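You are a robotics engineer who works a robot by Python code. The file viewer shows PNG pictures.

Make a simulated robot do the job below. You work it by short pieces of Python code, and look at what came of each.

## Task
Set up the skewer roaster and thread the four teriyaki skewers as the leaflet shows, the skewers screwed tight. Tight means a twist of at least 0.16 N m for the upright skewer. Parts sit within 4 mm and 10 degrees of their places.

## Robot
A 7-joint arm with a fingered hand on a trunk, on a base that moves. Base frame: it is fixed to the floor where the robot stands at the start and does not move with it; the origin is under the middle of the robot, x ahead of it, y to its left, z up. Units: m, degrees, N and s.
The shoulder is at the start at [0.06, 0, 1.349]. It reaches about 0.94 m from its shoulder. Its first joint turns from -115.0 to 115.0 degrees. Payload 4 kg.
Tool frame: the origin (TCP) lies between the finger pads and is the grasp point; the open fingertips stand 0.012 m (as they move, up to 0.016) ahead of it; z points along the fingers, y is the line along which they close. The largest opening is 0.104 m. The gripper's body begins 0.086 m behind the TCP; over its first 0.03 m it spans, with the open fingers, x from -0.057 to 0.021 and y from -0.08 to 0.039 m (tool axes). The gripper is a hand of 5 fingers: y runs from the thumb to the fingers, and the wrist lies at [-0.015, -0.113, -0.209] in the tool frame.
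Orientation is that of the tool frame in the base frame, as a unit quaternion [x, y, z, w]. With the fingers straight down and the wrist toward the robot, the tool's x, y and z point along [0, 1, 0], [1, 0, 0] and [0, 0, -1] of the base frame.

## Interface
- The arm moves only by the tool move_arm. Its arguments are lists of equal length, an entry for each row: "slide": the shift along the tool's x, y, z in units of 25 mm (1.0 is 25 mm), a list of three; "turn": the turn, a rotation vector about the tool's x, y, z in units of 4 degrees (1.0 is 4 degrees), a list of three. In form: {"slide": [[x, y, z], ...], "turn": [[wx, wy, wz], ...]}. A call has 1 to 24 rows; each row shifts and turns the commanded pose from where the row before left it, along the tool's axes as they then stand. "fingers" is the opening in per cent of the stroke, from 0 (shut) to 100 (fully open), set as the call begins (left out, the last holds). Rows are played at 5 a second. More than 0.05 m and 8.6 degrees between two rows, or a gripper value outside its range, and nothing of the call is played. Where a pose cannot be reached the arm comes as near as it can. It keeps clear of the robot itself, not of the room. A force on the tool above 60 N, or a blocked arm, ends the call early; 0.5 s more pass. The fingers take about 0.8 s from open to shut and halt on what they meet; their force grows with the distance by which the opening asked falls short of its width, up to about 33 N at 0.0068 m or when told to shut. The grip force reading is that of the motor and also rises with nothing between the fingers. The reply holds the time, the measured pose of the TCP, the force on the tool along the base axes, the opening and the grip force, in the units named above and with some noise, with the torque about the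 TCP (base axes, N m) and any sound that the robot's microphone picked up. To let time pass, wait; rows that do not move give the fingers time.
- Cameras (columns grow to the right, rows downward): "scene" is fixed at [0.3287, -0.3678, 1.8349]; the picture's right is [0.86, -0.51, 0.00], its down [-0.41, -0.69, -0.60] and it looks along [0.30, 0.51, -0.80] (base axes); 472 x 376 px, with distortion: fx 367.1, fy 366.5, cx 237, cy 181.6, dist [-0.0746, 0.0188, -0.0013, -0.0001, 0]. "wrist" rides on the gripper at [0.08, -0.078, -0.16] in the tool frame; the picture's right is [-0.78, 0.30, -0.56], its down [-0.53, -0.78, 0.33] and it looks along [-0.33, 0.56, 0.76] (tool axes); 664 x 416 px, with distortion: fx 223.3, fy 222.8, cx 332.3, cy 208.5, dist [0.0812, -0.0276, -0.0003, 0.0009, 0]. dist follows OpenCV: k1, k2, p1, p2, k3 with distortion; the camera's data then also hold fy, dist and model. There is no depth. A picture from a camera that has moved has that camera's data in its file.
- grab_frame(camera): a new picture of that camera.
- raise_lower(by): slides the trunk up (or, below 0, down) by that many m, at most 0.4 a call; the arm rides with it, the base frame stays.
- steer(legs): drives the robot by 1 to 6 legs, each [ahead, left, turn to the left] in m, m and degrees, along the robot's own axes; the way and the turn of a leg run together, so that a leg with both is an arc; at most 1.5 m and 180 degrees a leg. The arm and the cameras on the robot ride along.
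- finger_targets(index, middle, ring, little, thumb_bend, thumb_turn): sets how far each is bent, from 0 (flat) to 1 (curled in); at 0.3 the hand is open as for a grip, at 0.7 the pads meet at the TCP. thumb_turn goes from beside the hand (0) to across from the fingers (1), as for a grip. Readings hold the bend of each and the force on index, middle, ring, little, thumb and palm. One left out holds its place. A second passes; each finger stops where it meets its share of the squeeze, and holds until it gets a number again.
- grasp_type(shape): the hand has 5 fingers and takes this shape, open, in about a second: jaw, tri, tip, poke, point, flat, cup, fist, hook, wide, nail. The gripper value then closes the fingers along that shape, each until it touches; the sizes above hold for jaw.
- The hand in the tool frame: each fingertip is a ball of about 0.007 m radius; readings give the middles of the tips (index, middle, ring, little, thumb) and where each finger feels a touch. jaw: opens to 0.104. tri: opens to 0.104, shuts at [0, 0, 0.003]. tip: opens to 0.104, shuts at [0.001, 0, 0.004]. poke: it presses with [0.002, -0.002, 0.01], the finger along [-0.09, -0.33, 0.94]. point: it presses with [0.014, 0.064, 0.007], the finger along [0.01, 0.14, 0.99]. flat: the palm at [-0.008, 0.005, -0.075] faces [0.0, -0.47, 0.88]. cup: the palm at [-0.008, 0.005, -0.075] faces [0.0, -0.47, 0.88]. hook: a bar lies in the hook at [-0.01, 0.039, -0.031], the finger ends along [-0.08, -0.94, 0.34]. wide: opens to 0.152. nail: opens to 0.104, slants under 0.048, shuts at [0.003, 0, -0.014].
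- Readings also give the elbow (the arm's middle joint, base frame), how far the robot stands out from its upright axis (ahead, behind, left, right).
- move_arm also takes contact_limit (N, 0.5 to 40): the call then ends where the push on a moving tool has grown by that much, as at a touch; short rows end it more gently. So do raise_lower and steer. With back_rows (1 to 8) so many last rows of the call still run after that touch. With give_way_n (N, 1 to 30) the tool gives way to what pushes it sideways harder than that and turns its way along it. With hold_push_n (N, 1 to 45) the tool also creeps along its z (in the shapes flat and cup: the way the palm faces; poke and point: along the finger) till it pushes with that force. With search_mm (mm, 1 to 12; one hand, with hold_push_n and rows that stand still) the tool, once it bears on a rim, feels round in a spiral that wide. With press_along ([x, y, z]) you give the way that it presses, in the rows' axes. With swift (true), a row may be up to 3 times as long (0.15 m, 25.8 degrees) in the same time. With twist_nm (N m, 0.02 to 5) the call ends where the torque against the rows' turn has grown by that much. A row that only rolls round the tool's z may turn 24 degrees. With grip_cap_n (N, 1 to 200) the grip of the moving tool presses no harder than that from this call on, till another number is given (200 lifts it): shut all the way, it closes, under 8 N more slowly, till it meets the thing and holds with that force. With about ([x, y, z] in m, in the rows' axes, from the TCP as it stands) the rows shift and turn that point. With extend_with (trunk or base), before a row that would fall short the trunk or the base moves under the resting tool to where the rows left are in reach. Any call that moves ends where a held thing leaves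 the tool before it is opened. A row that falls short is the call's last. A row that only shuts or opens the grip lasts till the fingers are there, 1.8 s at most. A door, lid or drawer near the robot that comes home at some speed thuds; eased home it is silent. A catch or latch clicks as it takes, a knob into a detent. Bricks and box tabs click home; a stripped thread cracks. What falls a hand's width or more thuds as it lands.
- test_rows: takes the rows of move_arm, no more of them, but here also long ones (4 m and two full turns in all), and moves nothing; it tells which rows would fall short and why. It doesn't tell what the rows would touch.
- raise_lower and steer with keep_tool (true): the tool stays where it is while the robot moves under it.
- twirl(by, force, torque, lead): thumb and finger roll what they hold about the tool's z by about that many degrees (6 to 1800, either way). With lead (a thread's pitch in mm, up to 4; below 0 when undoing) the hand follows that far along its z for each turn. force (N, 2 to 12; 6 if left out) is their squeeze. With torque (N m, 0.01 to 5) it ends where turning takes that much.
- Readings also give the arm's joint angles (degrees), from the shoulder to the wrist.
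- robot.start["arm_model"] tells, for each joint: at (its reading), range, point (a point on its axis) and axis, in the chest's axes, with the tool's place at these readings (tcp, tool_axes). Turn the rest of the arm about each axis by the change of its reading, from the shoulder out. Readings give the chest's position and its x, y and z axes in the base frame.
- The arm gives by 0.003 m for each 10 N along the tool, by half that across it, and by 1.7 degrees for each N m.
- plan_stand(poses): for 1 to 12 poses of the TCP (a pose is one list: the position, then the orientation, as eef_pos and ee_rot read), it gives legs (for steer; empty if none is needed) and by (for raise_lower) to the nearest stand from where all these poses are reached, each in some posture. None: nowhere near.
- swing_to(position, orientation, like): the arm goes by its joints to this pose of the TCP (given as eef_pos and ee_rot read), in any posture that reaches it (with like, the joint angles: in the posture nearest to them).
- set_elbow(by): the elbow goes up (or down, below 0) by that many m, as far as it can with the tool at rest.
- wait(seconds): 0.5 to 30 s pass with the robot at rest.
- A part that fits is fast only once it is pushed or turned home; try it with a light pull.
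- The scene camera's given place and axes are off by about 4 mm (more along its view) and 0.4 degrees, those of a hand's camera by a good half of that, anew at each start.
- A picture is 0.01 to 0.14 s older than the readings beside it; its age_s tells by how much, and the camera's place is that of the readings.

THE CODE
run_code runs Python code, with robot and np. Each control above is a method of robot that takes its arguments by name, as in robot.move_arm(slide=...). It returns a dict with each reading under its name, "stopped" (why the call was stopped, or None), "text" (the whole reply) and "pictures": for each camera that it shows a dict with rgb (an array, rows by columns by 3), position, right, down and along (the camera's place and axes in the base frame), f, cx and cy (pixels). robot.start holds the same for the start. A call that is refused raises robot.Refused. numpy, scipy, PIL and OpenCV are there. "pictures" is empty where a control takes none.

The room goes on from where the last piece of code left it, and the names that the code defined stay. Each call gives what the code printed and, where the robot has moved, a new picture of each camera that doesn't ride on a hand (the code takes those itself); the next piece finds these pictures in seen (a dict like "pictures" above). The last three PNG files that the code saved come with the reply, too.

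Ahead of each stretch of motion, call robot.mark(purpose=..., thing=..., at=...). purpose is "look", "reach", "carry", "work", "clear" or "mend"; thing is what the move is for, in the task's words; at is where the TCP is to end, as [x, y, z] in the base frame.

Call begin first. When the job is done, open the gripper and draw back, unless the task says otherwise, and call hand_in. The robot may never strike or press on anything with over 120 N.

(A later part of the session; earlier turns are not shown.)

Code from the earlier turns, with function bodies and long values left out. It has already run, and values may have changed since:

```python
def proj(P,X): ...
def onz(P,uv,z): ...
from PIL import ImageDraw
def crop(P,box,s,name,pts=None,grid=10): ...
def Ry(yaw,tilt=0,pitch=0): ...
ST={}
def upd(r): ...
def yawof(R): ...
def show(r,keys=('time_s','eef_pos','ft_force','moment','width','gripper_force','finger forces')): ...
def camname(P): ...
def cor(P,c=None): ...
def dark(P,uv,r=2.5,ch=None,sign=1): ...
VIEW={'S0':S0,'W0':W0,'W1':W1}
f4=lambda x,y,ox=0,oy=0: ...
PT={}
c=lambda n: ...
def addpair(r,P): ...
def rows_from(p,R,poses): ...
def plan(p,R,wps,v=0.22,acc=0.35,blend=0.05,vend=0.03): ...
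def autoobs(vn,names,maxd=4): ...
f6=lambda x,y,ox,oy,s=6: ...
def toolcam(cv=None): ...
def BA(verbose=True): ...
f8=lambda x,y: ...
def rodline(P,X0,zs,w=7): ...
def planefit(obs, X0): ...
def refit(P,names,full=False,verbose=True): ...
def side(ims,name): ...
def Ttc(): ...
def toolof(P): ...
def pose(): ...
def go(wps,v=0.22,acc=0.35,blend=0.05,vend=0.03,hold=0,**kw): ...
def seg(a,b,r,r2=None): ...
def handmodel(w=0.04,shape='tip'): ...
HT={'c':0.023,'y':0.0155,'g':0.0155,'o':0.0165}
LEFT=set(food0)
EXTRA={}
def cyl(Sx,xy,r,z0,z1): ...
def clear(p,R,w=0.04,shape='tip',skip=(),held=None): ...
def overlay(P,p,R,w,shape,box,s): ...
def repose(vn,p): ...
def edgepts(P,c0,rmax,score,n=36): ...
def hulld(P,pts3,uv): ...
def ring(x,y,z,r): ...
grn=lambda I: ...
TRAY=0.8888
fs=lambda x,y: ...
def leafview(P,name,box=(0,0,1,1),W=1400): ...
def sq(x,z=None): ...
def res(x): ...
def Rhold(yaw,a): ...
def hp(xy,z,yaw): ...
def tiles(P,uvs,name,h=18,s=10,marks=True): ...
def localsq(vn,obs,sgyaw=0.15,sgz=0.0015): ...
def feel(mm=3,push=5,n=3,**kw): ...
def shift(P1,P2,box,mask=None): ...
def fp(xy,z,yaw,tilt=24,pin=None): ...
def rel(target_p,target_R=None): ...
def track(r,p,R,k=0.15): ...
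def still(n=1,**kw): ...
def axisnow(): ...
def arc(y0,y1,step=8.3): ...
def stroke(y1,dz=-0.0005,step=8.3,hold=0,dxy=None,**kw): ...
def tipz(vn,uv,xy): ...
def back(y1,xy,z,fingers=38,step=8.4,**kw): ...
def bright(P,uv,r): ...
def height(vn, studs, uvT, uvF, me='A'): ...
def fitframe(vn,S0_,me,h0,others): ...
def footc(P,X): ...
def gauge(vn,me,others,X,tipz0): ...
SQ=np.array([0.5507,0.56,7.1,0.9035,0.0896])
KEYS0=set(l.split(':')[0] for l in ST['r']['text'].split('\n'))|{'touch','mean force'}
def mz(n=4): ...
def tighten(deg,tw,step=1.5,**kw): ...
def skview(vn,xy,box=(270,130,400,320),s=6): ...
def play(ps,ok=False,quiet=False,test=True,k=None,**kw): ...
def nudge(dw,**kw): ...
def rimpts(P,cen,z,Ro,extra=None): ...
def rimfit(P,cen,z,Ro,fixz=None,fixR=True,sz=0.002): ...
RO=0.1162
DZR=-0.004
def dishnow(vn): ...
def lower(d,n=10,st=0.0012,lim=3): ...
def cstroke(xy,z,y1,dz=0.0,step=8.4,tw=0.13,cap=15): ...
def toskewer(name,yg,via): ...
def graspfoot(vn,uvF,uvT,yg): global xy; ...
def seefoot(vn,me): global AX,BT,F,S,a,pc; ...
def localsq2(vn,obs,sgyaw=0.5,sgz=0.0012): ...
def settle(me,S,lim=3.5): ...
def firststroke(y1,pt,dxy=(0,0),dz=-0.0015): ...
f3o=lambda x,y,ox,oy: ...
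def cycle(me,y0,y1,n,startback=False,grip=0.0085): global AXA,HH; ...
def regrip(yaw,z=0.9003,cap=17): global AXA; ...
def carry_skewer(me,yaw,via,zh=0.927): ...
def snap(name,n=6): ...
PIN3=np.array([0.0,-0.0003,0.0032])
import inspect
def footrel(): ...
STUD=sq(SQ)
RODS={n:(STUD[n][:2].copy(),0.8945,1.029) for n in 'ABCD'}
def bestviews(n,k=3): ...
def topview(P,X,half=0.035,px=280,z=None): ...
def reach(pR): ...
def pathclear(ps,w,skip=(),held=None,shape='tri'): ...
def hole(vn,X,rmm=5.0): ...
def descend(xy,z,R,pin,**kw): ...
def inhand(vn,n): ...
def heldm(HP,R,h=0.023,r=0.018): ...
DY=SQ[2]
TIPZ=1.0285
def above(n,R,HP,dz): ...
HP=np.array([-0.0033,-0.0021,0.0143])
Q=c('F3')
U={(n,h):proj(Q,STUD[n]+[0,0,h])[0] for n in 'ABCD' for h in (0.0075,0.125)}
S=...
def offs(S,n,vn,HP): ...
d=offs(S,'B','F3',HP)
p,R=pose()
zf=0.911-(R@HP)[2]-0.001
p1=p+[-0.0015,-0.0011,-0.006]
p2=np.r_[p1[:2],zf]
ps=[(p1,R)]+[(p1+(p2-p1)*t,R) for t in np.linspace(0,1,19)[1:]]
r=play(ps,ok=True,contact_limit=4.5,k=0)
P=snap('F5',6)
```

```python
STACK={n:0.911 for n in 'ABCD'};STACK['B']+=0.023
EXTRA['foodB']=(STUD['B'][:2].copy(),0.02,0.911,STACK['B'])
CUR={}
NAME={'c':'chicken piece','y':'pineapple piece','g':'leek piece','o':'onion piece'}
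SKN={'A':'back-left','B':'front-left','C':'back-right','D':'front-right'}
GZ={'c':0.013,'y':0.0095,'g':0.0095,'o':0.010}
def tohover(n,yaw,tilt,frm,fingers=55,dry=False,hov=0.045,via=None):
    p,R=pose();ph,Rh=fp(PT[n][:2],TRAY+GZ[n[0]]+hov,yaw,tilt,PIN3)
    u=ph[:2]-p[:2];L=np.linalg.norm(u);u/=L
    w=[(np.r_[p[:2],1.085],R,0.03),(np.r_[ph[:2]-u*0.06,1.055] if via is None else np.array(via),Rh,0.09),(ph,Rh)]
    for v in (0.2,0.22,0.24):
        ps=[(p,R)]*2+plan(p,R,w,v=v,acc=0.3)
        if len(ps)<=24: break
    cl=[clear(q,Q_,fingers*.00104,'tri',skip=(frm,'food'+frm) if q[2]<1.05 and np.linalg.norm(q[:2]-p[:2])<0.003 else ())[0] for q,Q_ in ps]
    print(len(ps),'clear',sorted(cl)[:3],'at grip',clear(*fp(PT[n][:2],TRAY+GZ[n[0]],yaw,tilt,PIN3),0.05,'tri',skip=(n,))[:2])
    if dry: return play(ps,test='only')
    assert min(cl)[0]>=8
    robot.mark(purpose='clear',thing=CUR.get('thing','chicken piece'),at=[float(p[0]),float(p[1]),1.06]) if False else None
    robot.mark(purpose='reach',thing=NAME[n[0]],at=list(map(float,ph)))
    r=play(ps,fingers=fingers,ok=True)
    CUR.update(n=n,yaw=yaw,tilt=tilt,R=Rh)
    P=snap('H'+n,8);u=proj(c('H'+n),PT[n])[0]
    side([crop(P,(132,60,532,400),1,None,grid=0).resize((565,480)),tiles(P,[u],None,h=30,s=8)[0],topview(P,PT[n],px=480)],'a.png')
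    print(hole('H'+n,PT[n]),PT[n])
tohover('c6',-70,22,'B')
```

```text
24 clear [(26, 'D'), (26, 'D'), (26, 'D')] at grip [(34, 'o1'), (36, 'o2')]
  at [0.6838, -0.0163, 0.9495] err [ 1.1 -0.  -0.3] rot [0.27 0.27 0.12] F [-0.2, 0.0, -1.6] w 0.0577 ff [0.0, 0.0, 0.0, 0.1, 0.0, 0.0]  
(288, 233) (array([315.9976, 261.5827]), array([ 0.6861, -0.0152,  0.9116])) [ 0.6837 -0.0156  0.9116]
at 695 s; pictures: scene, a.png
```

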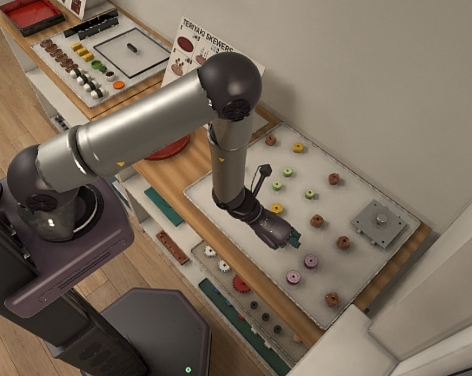

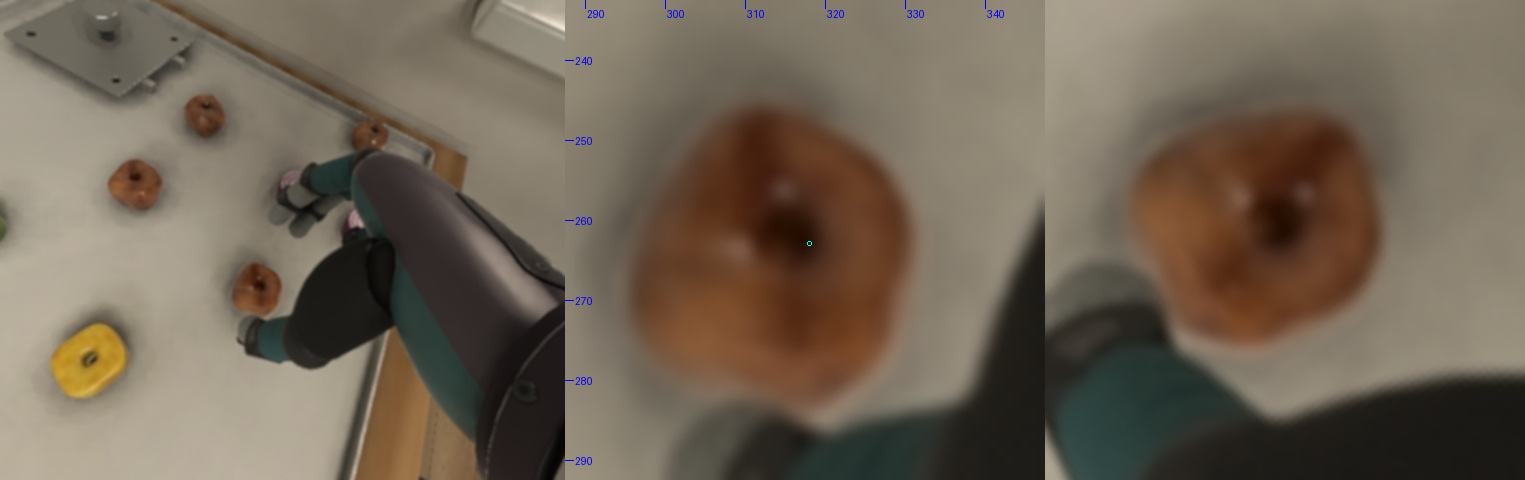

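```python
def pick(dxy=(0,0),fingers=48,cap=6,wmin=0.024):
    n=CUR['n'];u,X=hole('H'+n,PT[n]);xy=0.75*X[:2]+0.25*PT[n][:2]+np.array(dxy);R=CUR['R']
    robot.mark(purpose='reach',thing=NAME[n[0]],at=list(map(float,np.r_[xy,TRAY+GZ[n[0]]]-R@PIN3)))
    r=descend(xy,TRAY+GZ[n[0]],R,PIN3+[0,-0.001,0],fingers=fingers)
    r=still(1,fingers=0,grip_cap_n=cap,k=0);print('  tips',r['fingertips'][0],r['fingertips'][1],r['fingertips'][4],r.get('touch'))
    P=snap('G'+n,8);u,top,bot,mid,ym=inhand('G'+n,n)
    CUR.update(top=top,HP=bot+[0.0003,0.75*(ym-mid[1]),0],im=crop(P,(290,205,370,290),5,None,[u]),u=u)
    ff=r['finger forces'];assert r['width']>wmin and ff[4]>1.5 and ff[0]+ff[1]>1.5,r['text']
    LEFT.discard(n);print('  HP',CUR['HP'])
def squareview(vn,target,extra=()):
    P=VIEW[vn];Q=c(vn);ims=[];out=[]
    for n in 'ABCD':
        for h in (0.125,0.0075):
            if h<0.1 and STACK[n]>0.912: continue
            u=proj(Q,STUD[n]+[0,0,h])[0]
            if not(15<u[0]<649 and 15<u[1]<401) or (n==target and h>0.1 and CUR['tilt']>5): continue
            t=tiles(P,[u],None,h=12,s=10)[0];ImageDraw.Draw(t).text((150,225),'%s %s'%(n,'tip' if h>0.1 else 'foot'),fill=(255,255,255));ims.append(t);out.append((n,h,tuple(u.round(1))))
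    print();print([(a,b,(float(u[0]),float(u[1]))) for a,b,u in out]);side(ims,'b.png')
def carry(s,yaw,dz=0.018,via=None,dry=False,lift=0.99):
    n=CUR['n'];HP=CUR['HP'];Rt=Ry(yaw,CUR['tilt']);p,R=pose();pt=above(s,Rt,HP,dz)
    w=[(np.r_[p[:2],lift],R,0.05),(np.r_[p[:2]+0.5*(pt[:2]-p[:2]),pt[2]+0.015] if via is None else np.array(via),None,0.08),(pt,Rt)]
    for v in (0.2,0.22,0.24):
        ps=plan(p,R,w,v=v,acc=0.3)
        if len(ps)<=24: break
    hm=heldm(HP,Rt,HT[n[0]],0.012);cl=[clear(q,Q_,0.032,'tri',held=hm)[0] for q,Q_ in ps];print(len(ps),'clear',sorted(cl)[:4])
    if dry: return play(ps,test='only')
    assert min(cl)[0]>=7
    robot.mark(purpose='carry',thing='%s onto %s skewer'%(NAME[n[0]],SKN[s]),at=list(map(float,pt)))
    r=play(ps);print('  tips',r['fingertips'][0],r['fingertips'][1],r['fingertips'][4]);CUR.update(s=s,thing=NAME[n[0]])
    P=snap('T'+n,12);Q=c('T'+n)
    side([crop(P,(170,110,430,370),2,None,[proj(Q,STUD[k]+[0,0,.125])[0] for k in 'ABCD'],grid=20),CUR['im'],crop(P,(290,205,370,290),5,None,[CUR['u']])],'a.png')
    squareview('T'+n,s)
pick()
carry('D',DY-90)
```

```text
at [0.6848, -0.0147, 0.9055] err [0.1 2.2 0.7] rot [-0.02 -0.14  0.18] F [-0.5, 0.4, -0.7] w 0.0493 ff [0.0, 0.1, 0.0, 0.0, 0.0, 0.0]  
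  at [0.6848, -0.0147, 0.9054] err [0.1 1.7 0.4] rot [-0.02 -0.11  0.14] F [-0.1, -0.18, 0.28] w 0.0282 ff [2.6, 2.2, 0.0, 0.0, 4.6, 0.0]  
  tips [0.0086, 0.0204, 0.0058] [-0.0089, 0.021, 0.0043] [-0.0014, -0.0249, 0.0031] [[0.0064, 0.0157, 0.0032], [-0.008, 0.0165, 0.0045], None, None, [-0.0016, -0.0193, 0.0031]]
  hole px [326.7 247.2] top [ 0.003  -0.0011 -0.0055] at pinch height [-0.0005 -0.0011  0.003 ] finger mid y -0.0021 pinch above tray 0.0136
  HP [-0.0053 -0.0019  0.0156]
19 clear [(17, 'D'), (19, 'D'), (28, 'D'), (43, 'o1')]
  at [0.5047, 0.5063, 1.0639] err [-0.9 -0.6  0.9] rot [-0.14 -0.29  0.11] F [0.1, 0.2, -0.3] w 0.029 ff [2.6, 3.6, 0.0, 0.0, 5.8, 0.0]  
  tips [0.0092, 0.0189, 0.0043] [-0.0089, 0.021, 0.0043] [-0.0001, -0.0239, 0.0033]
(145, 322) (188, 327) (263, 365) (217, 218) (230, 254) (290, 277) 
[('A', 0.125, (157.4, 334.1)), ('A', 0.0075, (199.6, 339.4)), ('B', 0.125, (274.8, 376.8)), ('C', 0.125, (229.3, 229.9)), ('C', 0.0075, (242.3, 266.2)), ('D', 0.0075, (302.5, 289.2))]
at 703 s; pictures: scene, a.png, b.png
```

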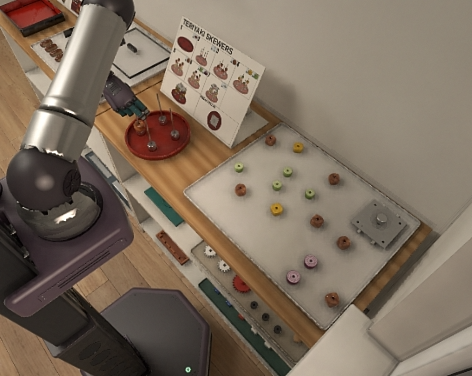

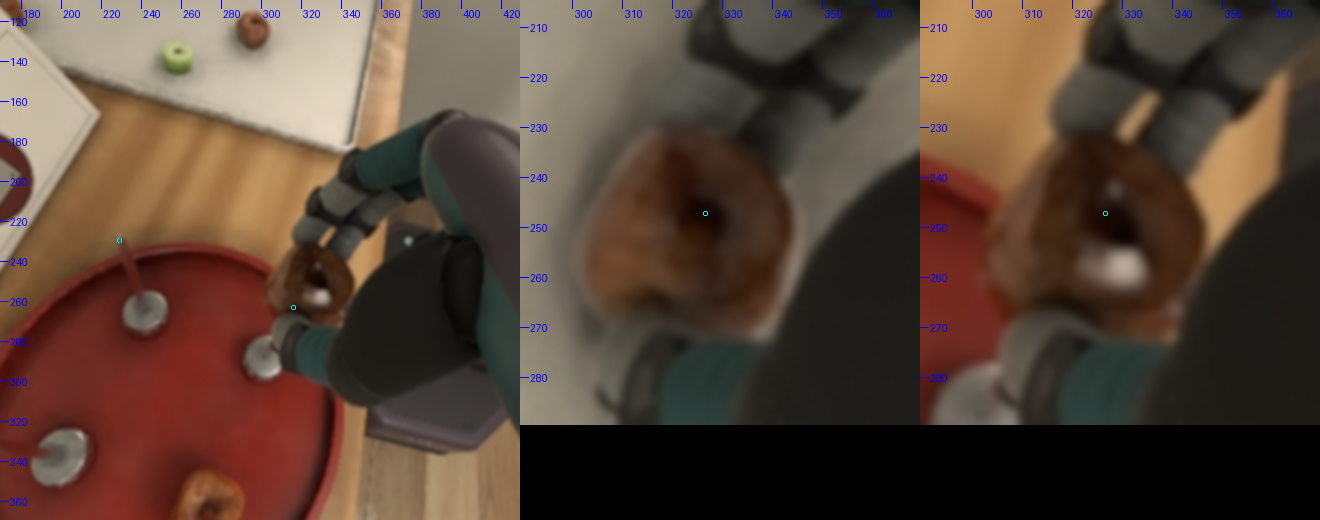

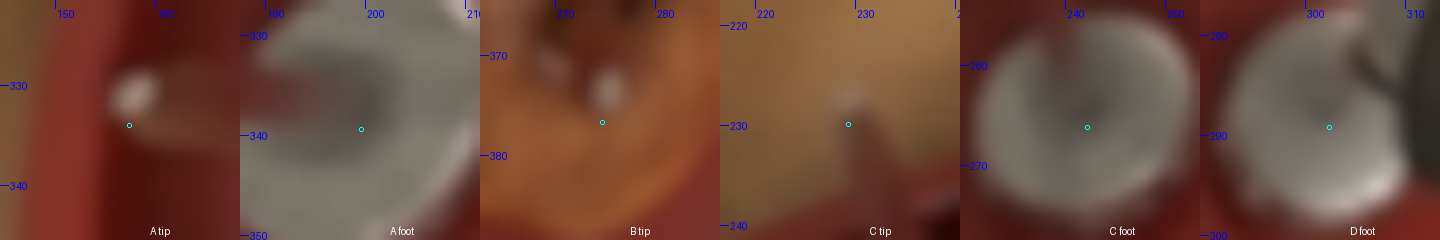

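```python
def thread(obs,duv=(0,0),zmin=None,lim=4.5,dxy=(0,0),over=0.001):
    n,s=CUR['n'],CUR['s'];vn='T'+n;S,x=localsq2(vn,obs,sgyaw=1,sgz=0.0015);CUR['x']=x
    Q=c(vn);p0,R0=toolof(VIEW[vn]);zt=(p0+R0@CUR['top'])[2]
    sh=onz(Q,CUR['u']+np.array(duv),zt)-onz(Q,CUR['u'],zt);HP=CUR['HP']+R0.T@sh
    d=offs(S,s,vn,HP);d[:2]+=dxy;p,R=pose()
    zf=p[2]+d[2]-(TIPZ-STACK[s])-over
    if zmin is not None: zf=max(zf,p[2]+d[2]-zmin)
    p1=p+[d[0],d[1],d[2]+0.007];p2=np.r_[p1[:2],zf];k=max(3,min(21,int((p1[2]-zf)/0.005)))
    robot.mark(purpose='carry',thing='%s down %s skewer'%(NAME[n[0]],SKN[s]),at=list(map(float,p2)))
    ps=[(p+(p1-p)*t,R) for t in (0.5,1)]+[(p1+(p2-p1)*t,R) for t in np.linspace(0,1,k+1)[1:]]
    r=play(ps,ok=True,contact_limit=lim,k=0);CUR['zf']=zf
    print('  short by %.1f mm'%((ST['p'][2]-zf)*1000),'depth %.1f'%((p[2]+d[2]-ST['p'][2])*1000),r['fingertips'][0],r['fingertips'][1],r['fingertips'][4],r['moment'])
    P=snap('U'+n,6);crop(P,(140,50,440,350),3,'a.png',grid=20)
    return r
r=thread([('A',0.125,(157.9,331.0)),('B',0.125,(275.4,373.3)),('C',0.125,(229.6,227.5)),('C',0.0075,(242.2,264.5)),('D',0.0075,(302.2,287.2))],duv=(1.5,0.7))
```

```text
[0.5481 0.5555 5.0521 0.9045] [ 0.1 -0.1 -0.2 -0.4 -0.7  0.2  0.2  0.3  1.   0.6  0.2  0.7]
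  tip minus hole [  3.3  -1.2 -17.9]
  at [0.5066, 0.508, 0.9304] err [-1.6  2.7  3.2] rot [-0.05  0.03  0.04] F [0.5, -0.8, 0.2] w 0.029 ff [2.8, 4.2, 0.0, 0.1, 5.7, 0.1] stopped in row 23: the force on the tool changed by as much as was asked; the commanded pose now lies on the row's line, as far along as the tool got 
  short by 3.2 mm depth 115.3 [0.0092, 0.0189, 0.0043] [-0.0088, 0.0216, 0.0027] [0.0013, -0.0234, 0.0031] [-0.04, -0.01, 0.02]
at 709 s; pictures: scene, a.png
```

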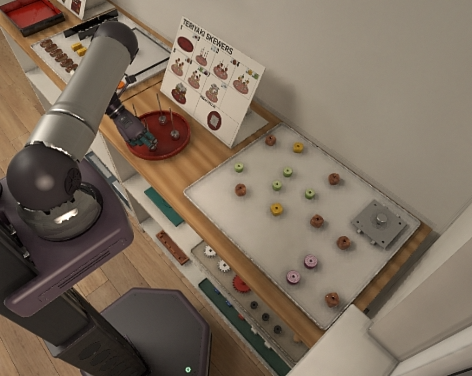

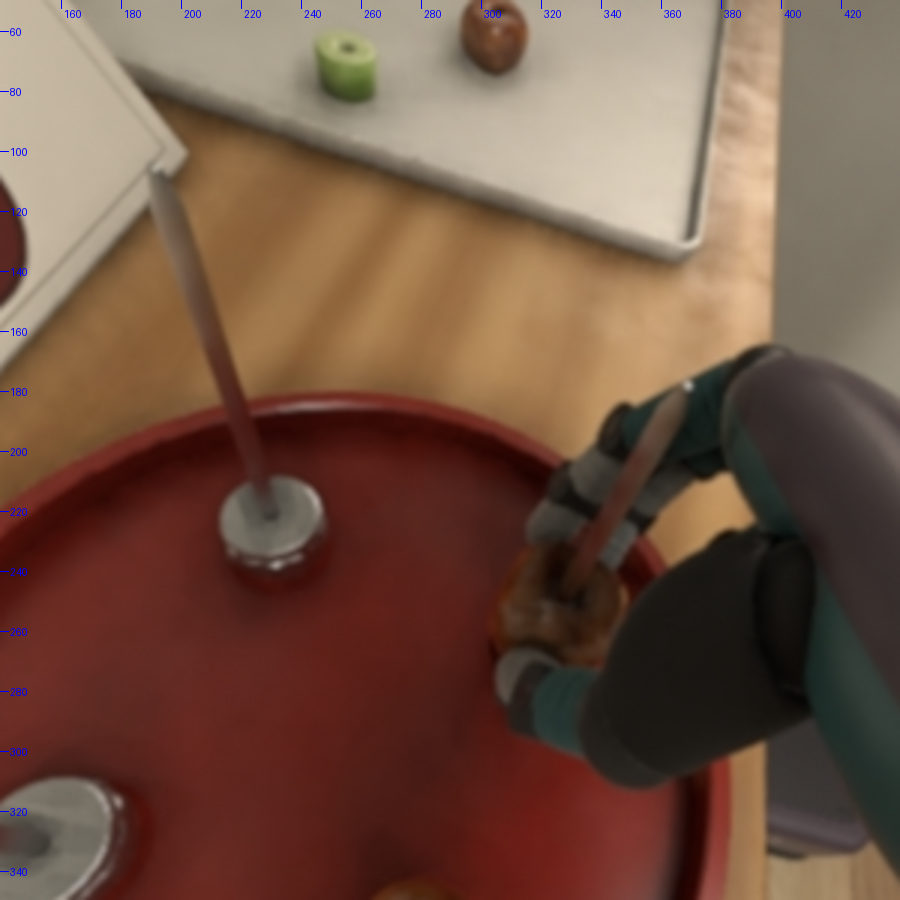

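```python
def release(fingers=52):
    n,s=CUR['n'],CUR['s'];p,R=pose()
    robot.mark(purpose='clear',thing=NAME[n[0]],at=list(map(float,p)))
    r=still(1,fingers=fingers,ok=True,k=0,quiet=True)
    STACK[s]+=HT[n[0]];EXTRA['food'+s]=(STUD[s][:2].copy(),0.02,0.911,STACK[s]);print('  released; w',r['width'],r['stopped'],[l for l in r['text'].split('\n') if l.split(':')[0] not in KEYS0],STACK)
    P=snap('R'+n,6);crop(P,(220,130,420,330),4,'c.png',grid=20)
src=inspect.getsource(tohover).replace("ps=[(p,R)]*2+plan","ps=plan").replace("    robot.mark(purpose='clear',thing=CUR.get('thing','chicken piece'),at=[float(p[0]),float(p[1]),1.06]) if False else None\n","")
exec(src);SRC={'tohover':src}
SQ[:3]=0.5*(SQ[:3]+np.array([0.5477,0.5559,4.95]));STUD=sq(SQ);print(SQ)
release()
tohover('c5',15,22,'D',fingers=52)
```

```text
[0.5475 0.5566 4.9141 0.9035 0.0896]
  released; w 0.0537 None [] {'A': 0.911, 'B': 0.934, 'C': 0.911, 'D': 0.934}
23 clear [(27, 'c5'), (27, 'foodB'), (33, 'B')] at grip [(16, 'c7'), (48, 'plate')]
  at [0.8101, -0.0219, 0.9478] err [-1.7 -4.7 -2. ] rot [ 0.33  0.28 -0.06] F [0.5, 0.3, -0.1] w 0.0537 ff [0.0, 0.0, 0.0, 0.0, 0.0, 0.0]  
(285, 228) (array([314.8084, 257.585 ]), array([ 0.8115, -0.0159,  0.9106])) [ 0.8112 -0.0161  0.9106]
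at 716 s; pictures: scene, c.png, a.png
```

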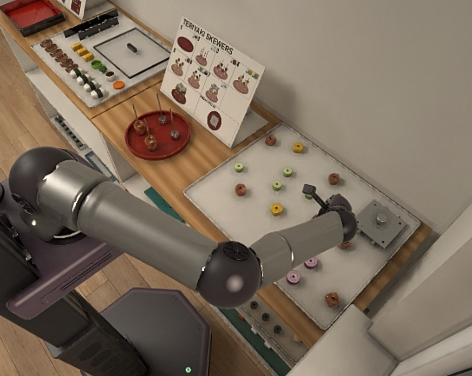

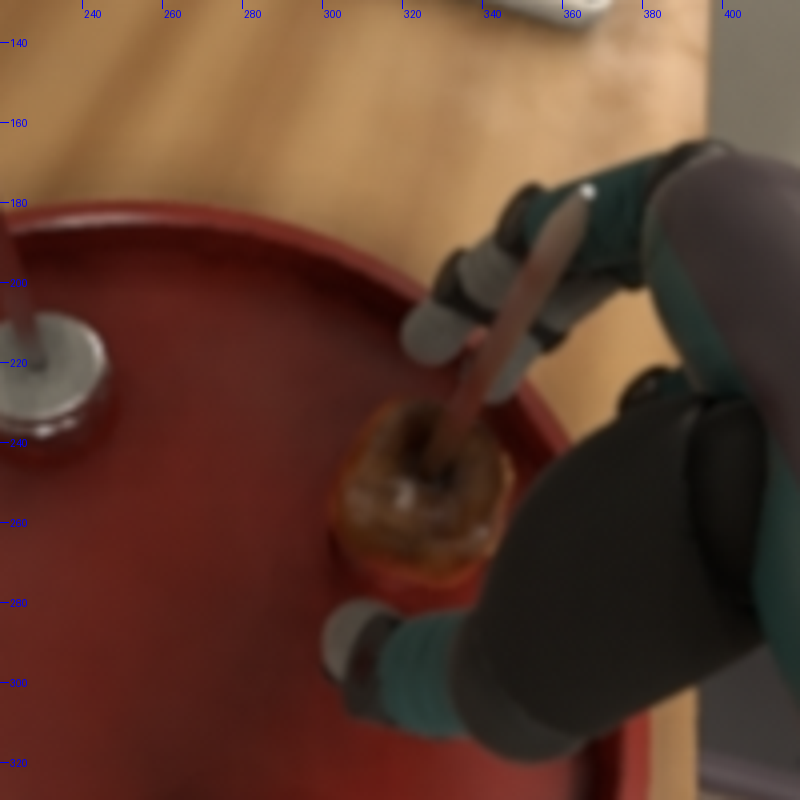

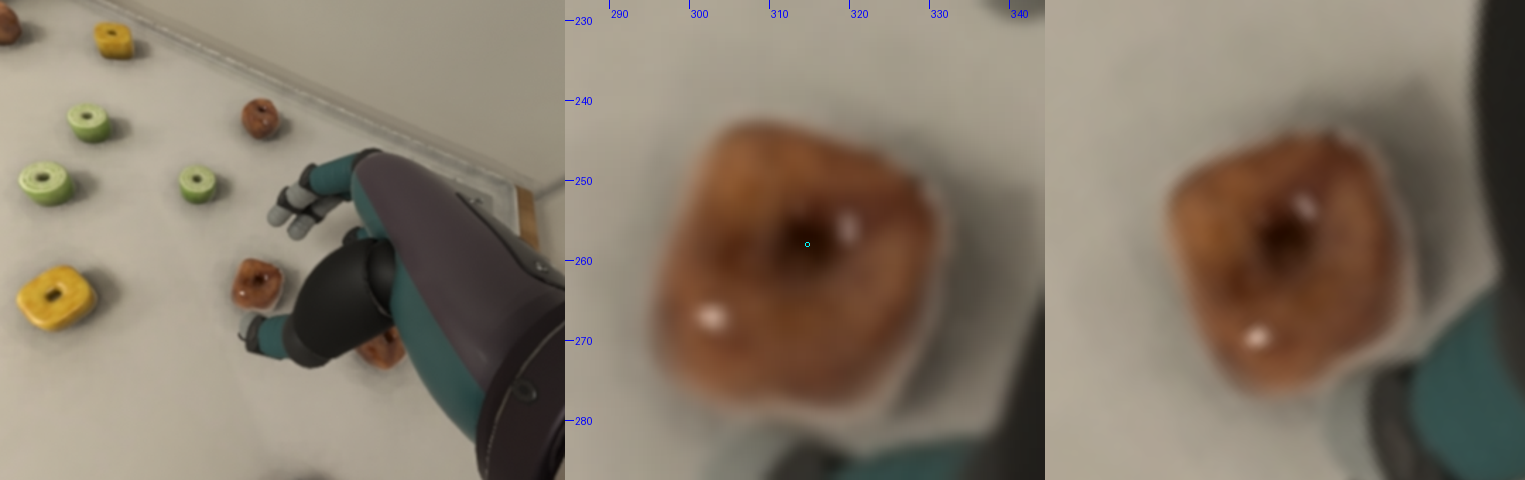

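```python
pick()
carry('C',DY)
```

```text
at [0.8148, -0.0164, 0.9063] err [1.8 0.4 1.5] rot [-0.02 -0.16 -0.12] F [-0.1, 0.0, -0.4] w 0.0497 ff [0.0, 0.1, 0.0, 0.1, 0.1, 0.0]  
  at [0.8148, -0.0163, 0.9064] err [1.4 0.4 1.3] rot [-0.01 -0.13 -0.1 ] F [-0.14, 0.27, 0.12] w 0.0284 ff [1.8, 2.1, 0.1, 0.0, 3.6, 0.1]  
  tips [0.009, 0.0188, 0.0039] [-0.0091, 0.0219, 0.0042] [0.0, -0.0261, 0.0039] [[0.0058, 0.0143, 0.0032], [-0.0079, 0.0162, 0.0036], None, None, [-0.0015, -0.0195, 0.003]]
  hole px [328.2 249.8] top [ 0.0003 -0.0019 -0.0044] at pinch height [-0.0024 -0.0019  0.0023] finger mid y -0.0029 pinch above tray 0.0146
  HP [-0.0075 -0.0027  0.0158]
19 clear [(17, 'C'), (19, 'C'), (25, 'c7'), (34, 'C')]
  at [0.5977, 0.521, 1.0607] err [-0.8  3.9 -3.3] rot [-0.47  0.17  0.11] F [0.3, -0.5, -1.0] w 0.0285 ff [1.7, 4.0, 0.0, 0.1, 5.8, 0.1]  
  tips [0.0092, 0.0178, 0.0041] [-0.0087, 0.0206, 0.0026] [0.0007, -0.0243, 0.0027]
(223, 218) (234, 254) (153, 325) (294, 277) (272, 368) 
[('A', 0.125, (235.4, 230.2)), ('A', 0.0075, (245.8, 265.9)), ('B', 0.125, (164.8, 336.5)), ('C', 0.0075, (306.4, 289.2)), ('D', 0.125, (283.7, 379.7))]
at 724 s; pictures: scene, a.png, b.png
```

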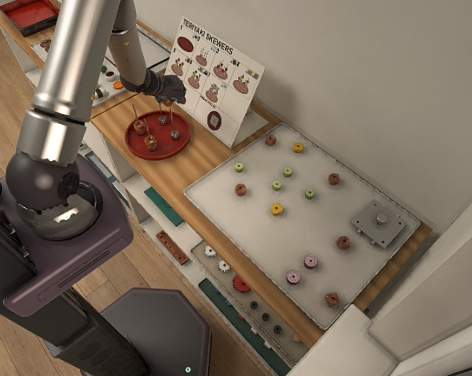

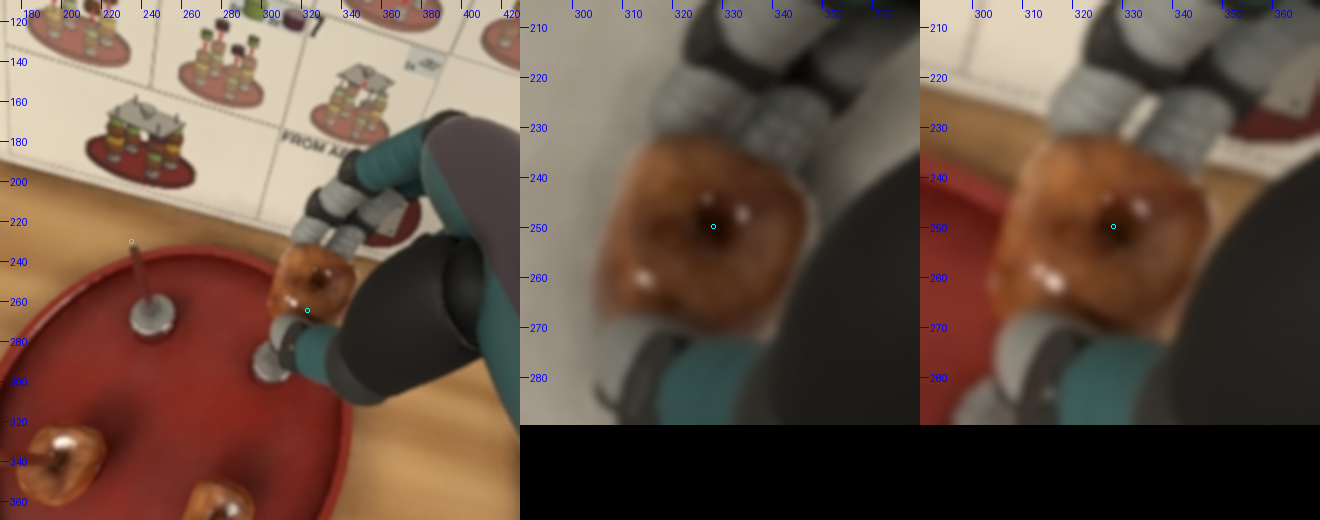

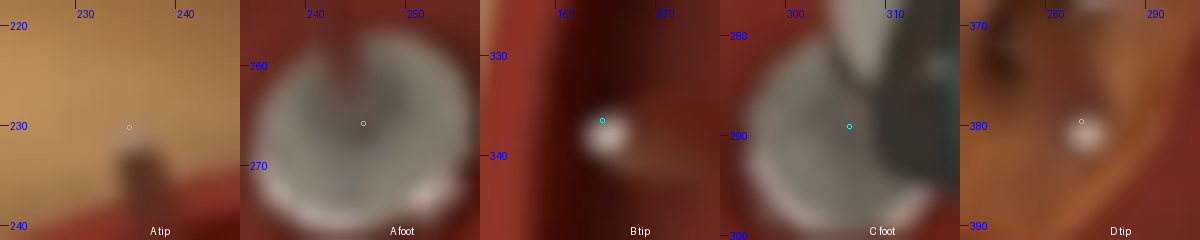

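```python
r=thread([('A',0.125,(235.8,231.4)),('B',0.125,(165.2,338.0)),('D',0.125,(284.1,380.9)),('A',0.0075,(246.0,266.2))],duv=(0.6,0.4))
```

```text
[0.5469 0.5559 4.9503 0.9031] [-0.2 -0.5  0.1 -0.3  0.1  0.1  0.   1.   0.  -0.3]
  tip minus hole [  0.4  -3.8 -15.2]
  at [0.5986, 0.5168, 0.9305] err [ 0.5 -0.4  3.5] rot [ 0. -0. -0.] F [-0.4, 0.7, -0.8] w 0.0258 ff [2.4, 3.6, 0.0, 0.1, 5.8, 0.0] stopped in row 23: the force on the tool changed by as much as was asked; the commanded pose now lies on the row's line, as far along as the tool got 
  short by 3.5 mm depth 115.0 [0.0085, 0.0184, 0.0043] [-0.0073, 0.0209, 0.0041] [-0.0004, -0.0251, 0.0031] [0.02, -0.02, -0.02]
at 730 s; pictures: scene, a.png
```

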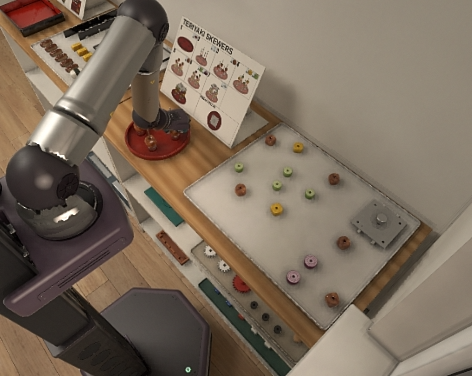

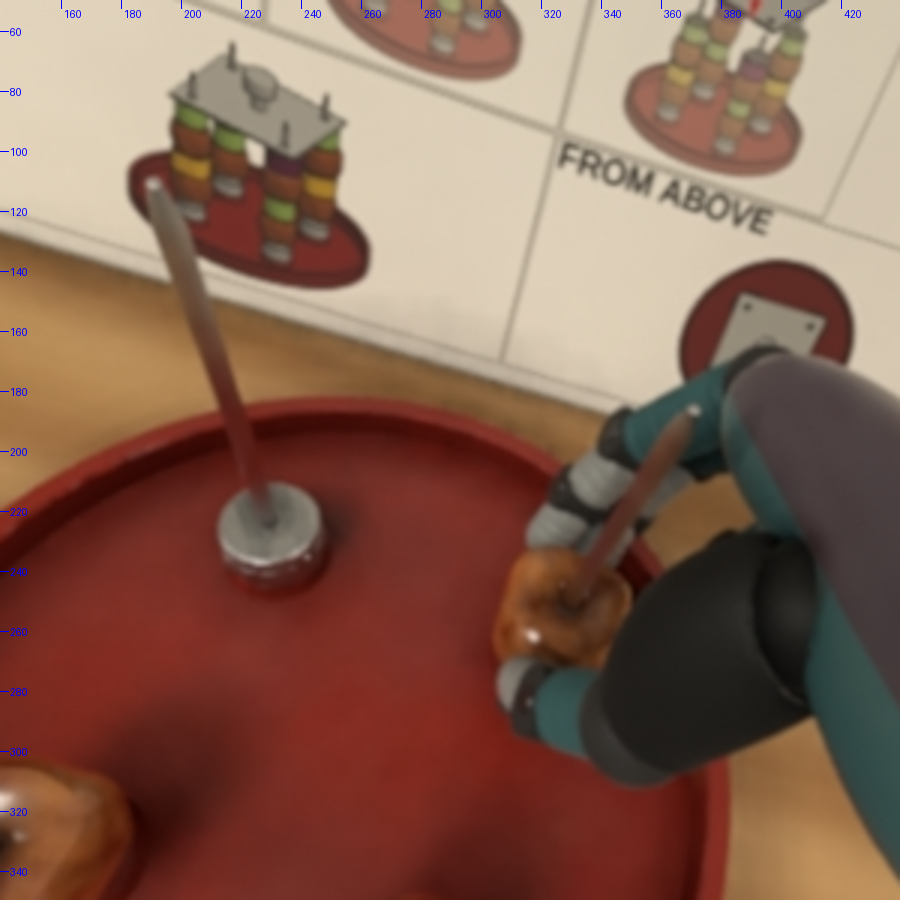

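```python
release()
tohover('c3',65,22,'C',fingers=52)
```

```text
released; w 0.055 None [] {'A': 0.911, 'B': 0.934, 'C': 0.934, 'D': 0.934}
17 clear [(27, 'c3'), (29, 'foodD'), (35, 'D')] at grip [(29, 'g1'), (39, 'g3')]
  at [0.676, 0.1953, 0.9538] err [0.5 0.3 4. ] rot [ 0.14 -0.19 -0.09] F [0.7, -0.8, 0.0] w 0.0548 ff [0.0, 0.0, 0.1, 0.0, 0.1, 0.0]  
(286, 235) (array([316.4824, 263.9566]), array([0.6753, 0.196 , 0.9095])) [0.6742 0.1952 0.9095]
at 737 s; pictures: scene, c.png, a.png
```

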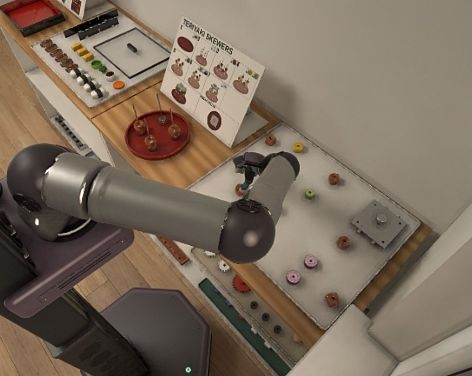

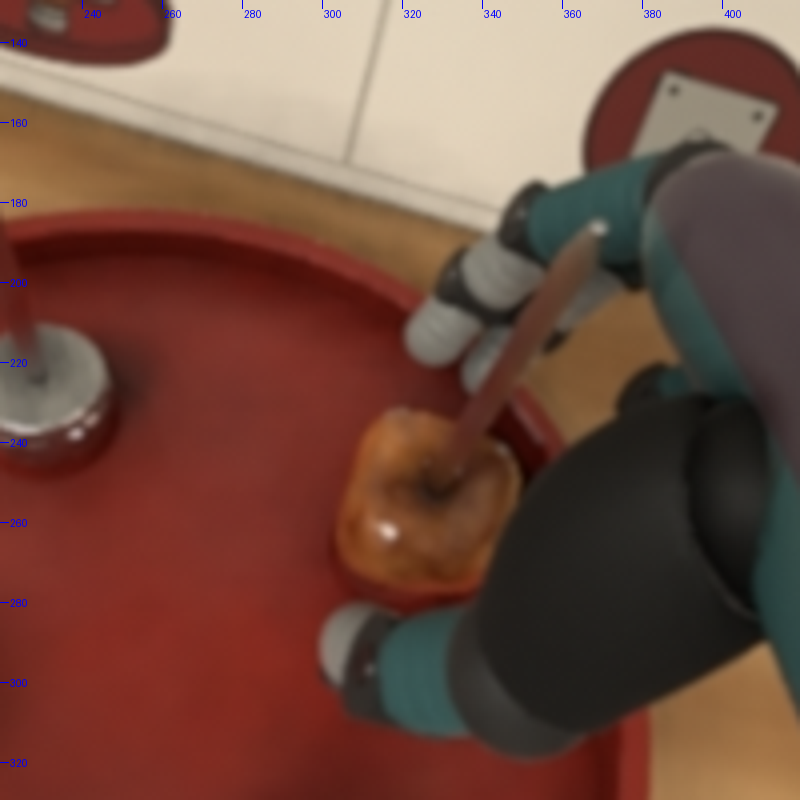

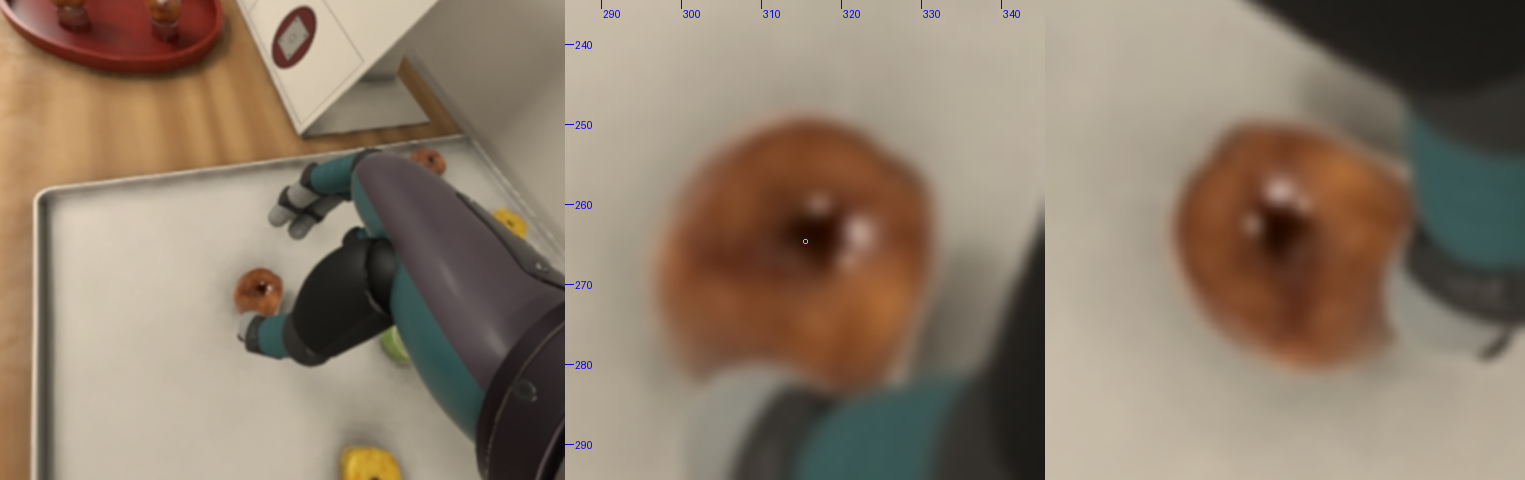

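```python
pick()
carry('A',DY+90)
```

```text
at [0.677, 0.1967, 0.9009] err [ 0.4  0.3 -3.2] rot [ 0.14 -0.19 -0.09] F [1.1, -0.3, -0.5] w 0.05 ff [0.0, 0.0, 0.0, 0.0, 0.1, 0.0]  
  at [0.677, 0.1967, 0.9009] err [ 0.3  0.2 -2.5] rot [ 0.11 -0.15 -0.07] F [0.38, -0.01, -0.16] w 0.0308 ff [3.0, 2.8, 0.1, 0.1, 5.3, 0.0]  
  tips [0.0092, 0.0228, 0.0039] [-0.0093, 0.0229, 0.0044] [0.0003, -0.0228, 0.0025] [[0.0067, 0.0174, 0.0028], [-0.0067, 0.0182, 0.0037], None, None, [-0.0006, -0.0177, 0.0024]]
  hole px [327.8 244.5] top [ 0.0039  0.0004 -0.0077] at pinch height [-0.0004  0.0004  0.003 ] finger mid y 0.0000 pinch above tray 0.0091
  HP [-0.0035  0.0001  0.0115]
16 clear [(17, 'A'), (19, 'A'), (22, 'A'), (25, 'C')]
  at [0.5887, 0.6051, 1.0579] err [-0.6  0.  -0.6] rot [ 0.12 -0.18 -0.11] F [1.0, -0.4, -0.7] w 0.0314 ff [2.5, 3.1, 0.1, 0.0, 5.2, 0.0]  
  tips [0.0096, 0.0199, 0.0039] [-0.0081, 0.0224, 0.0031] [0.0013, -0.0225, 0.0031]
(292, 274) (219, 213) (267, 362) (146, 319) 
[('A', 0.0075, (304.0, 286.4)), ('B', 0.125, (230.7, 225.5)), ('C', 0.125, (278.7, 374.1)), ('D', 0.125, (158.2, 331.1))]
at 744 s; pictures: scene, a.png, b.png
```

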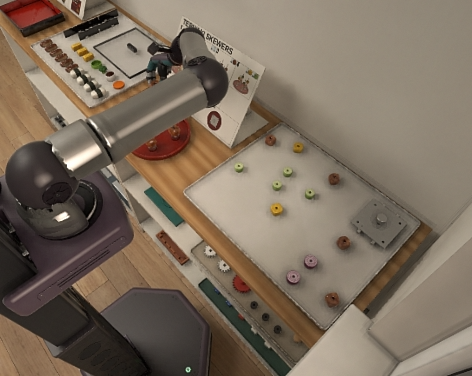

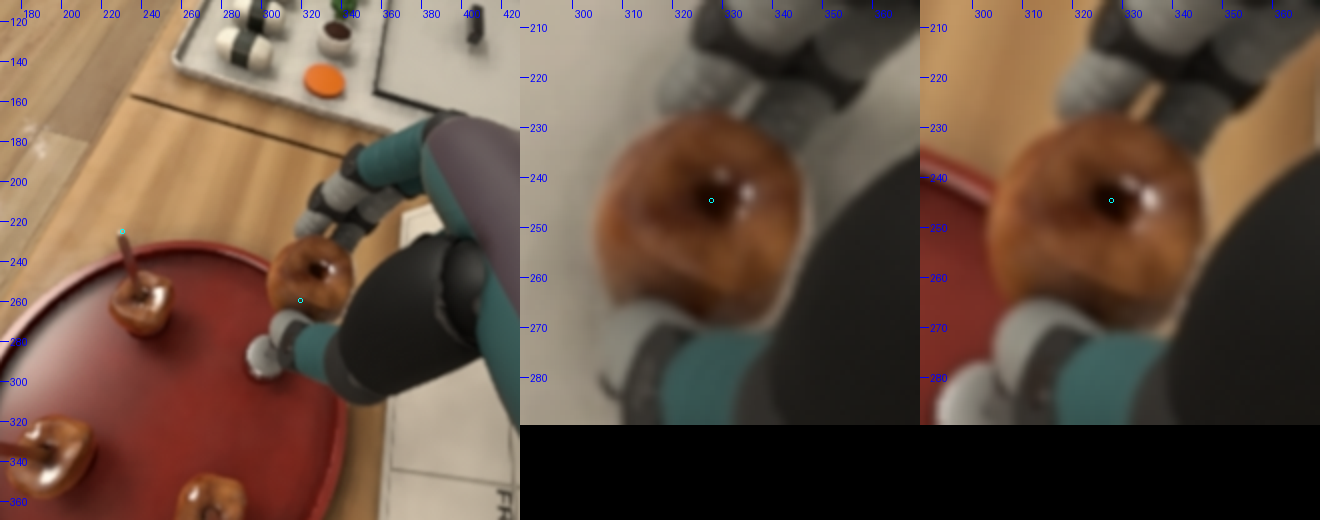

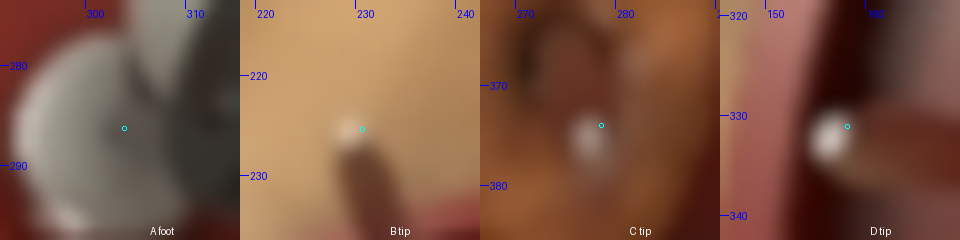

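```python
r=thread([('B',0.125,(229.4,225.6)),('C',0.125,(277.4,375.3)),('D',0.125,(156.4,332.3))],duv=(-0.3,0.2))
```

```text
[0.5469 0.5557 4.9704 0.9039] [ 0.2  0.6  0.3 -0.2 -0.5 -0.3  0.1  0.3]
  tip minus hole [  0.2  -0.6 -17. ]
  at [0.5894, 0.6036, 0.9284] err [ 0.4 -0.9  5.8] rot [ 0.04 -0.06 -0.03] F [-0.3, -0.1, 1.6] w 0.0311 ff [2.6, 4.0, 0.0, 0.0, 5.8, 0.0] stopped in row 23: the force on the tool changed by as much as was asked; the commanded pose now lies on the row's line, as far along as the tool got 
  short by 5.8 mm depth 112.7 [0.0096, 0.0199, 0.0039] [-0.0081, 0.0224, 0.0031] [0.0013, -0.0225, 0.0031] [-0.01, 0.01, 0.02]
at 750 s; pictures: scene, a.png
```

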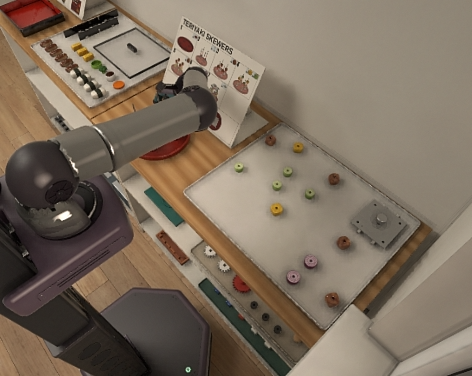

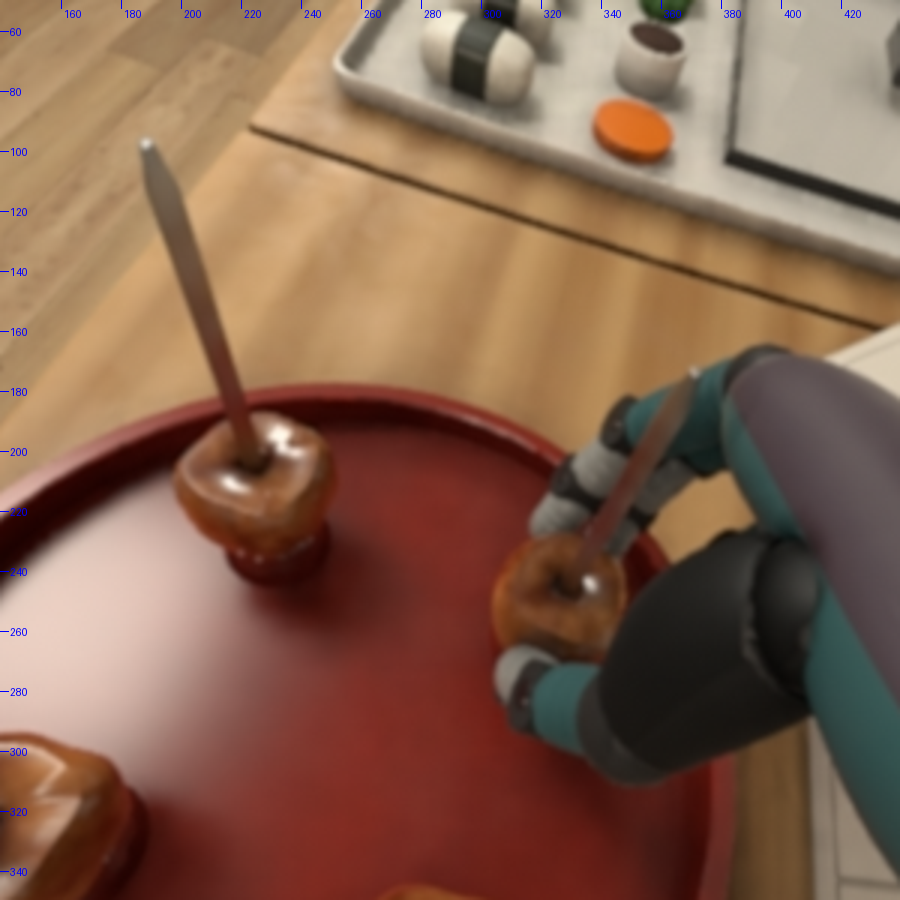

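```python
SQ[:3]=[0.5471,0.5558,4.97];STUD=sq(SQ)
for k in 'ABCD': RODS[k]=(STUD[k][:2].copy(),0.8945,1.029)
release()
tohover('g1',45,0,'A',fingers=50)
```

```text
released; w 0.0543 None [] {'A': 0.934, 'B': 0.934, 'C': 0.934, 'D': 0.934}
17 clear [(25, 'foodC'), (32, 'C'), (33, 'C')] at grip [(50, 'leaflet'), (85, 'g3')]
  at [0.7161, 0.2746, 0.947] err [-0.1 -2.8  0.5] rot [-0.02  0.26  0.23] F [-0.6, 0.3, 0.6] w 0.0519 ff [0.1, 0.0, 0.1, 0.0, 0.0, 0.0]  
(273, 225) (array([302.7647, 254.5171]), array([0.7159, 0.2773, 0.9049])) [0.716  0.2772 0.9049]
at 756 s; pictures: scene, c.png, a.png
```

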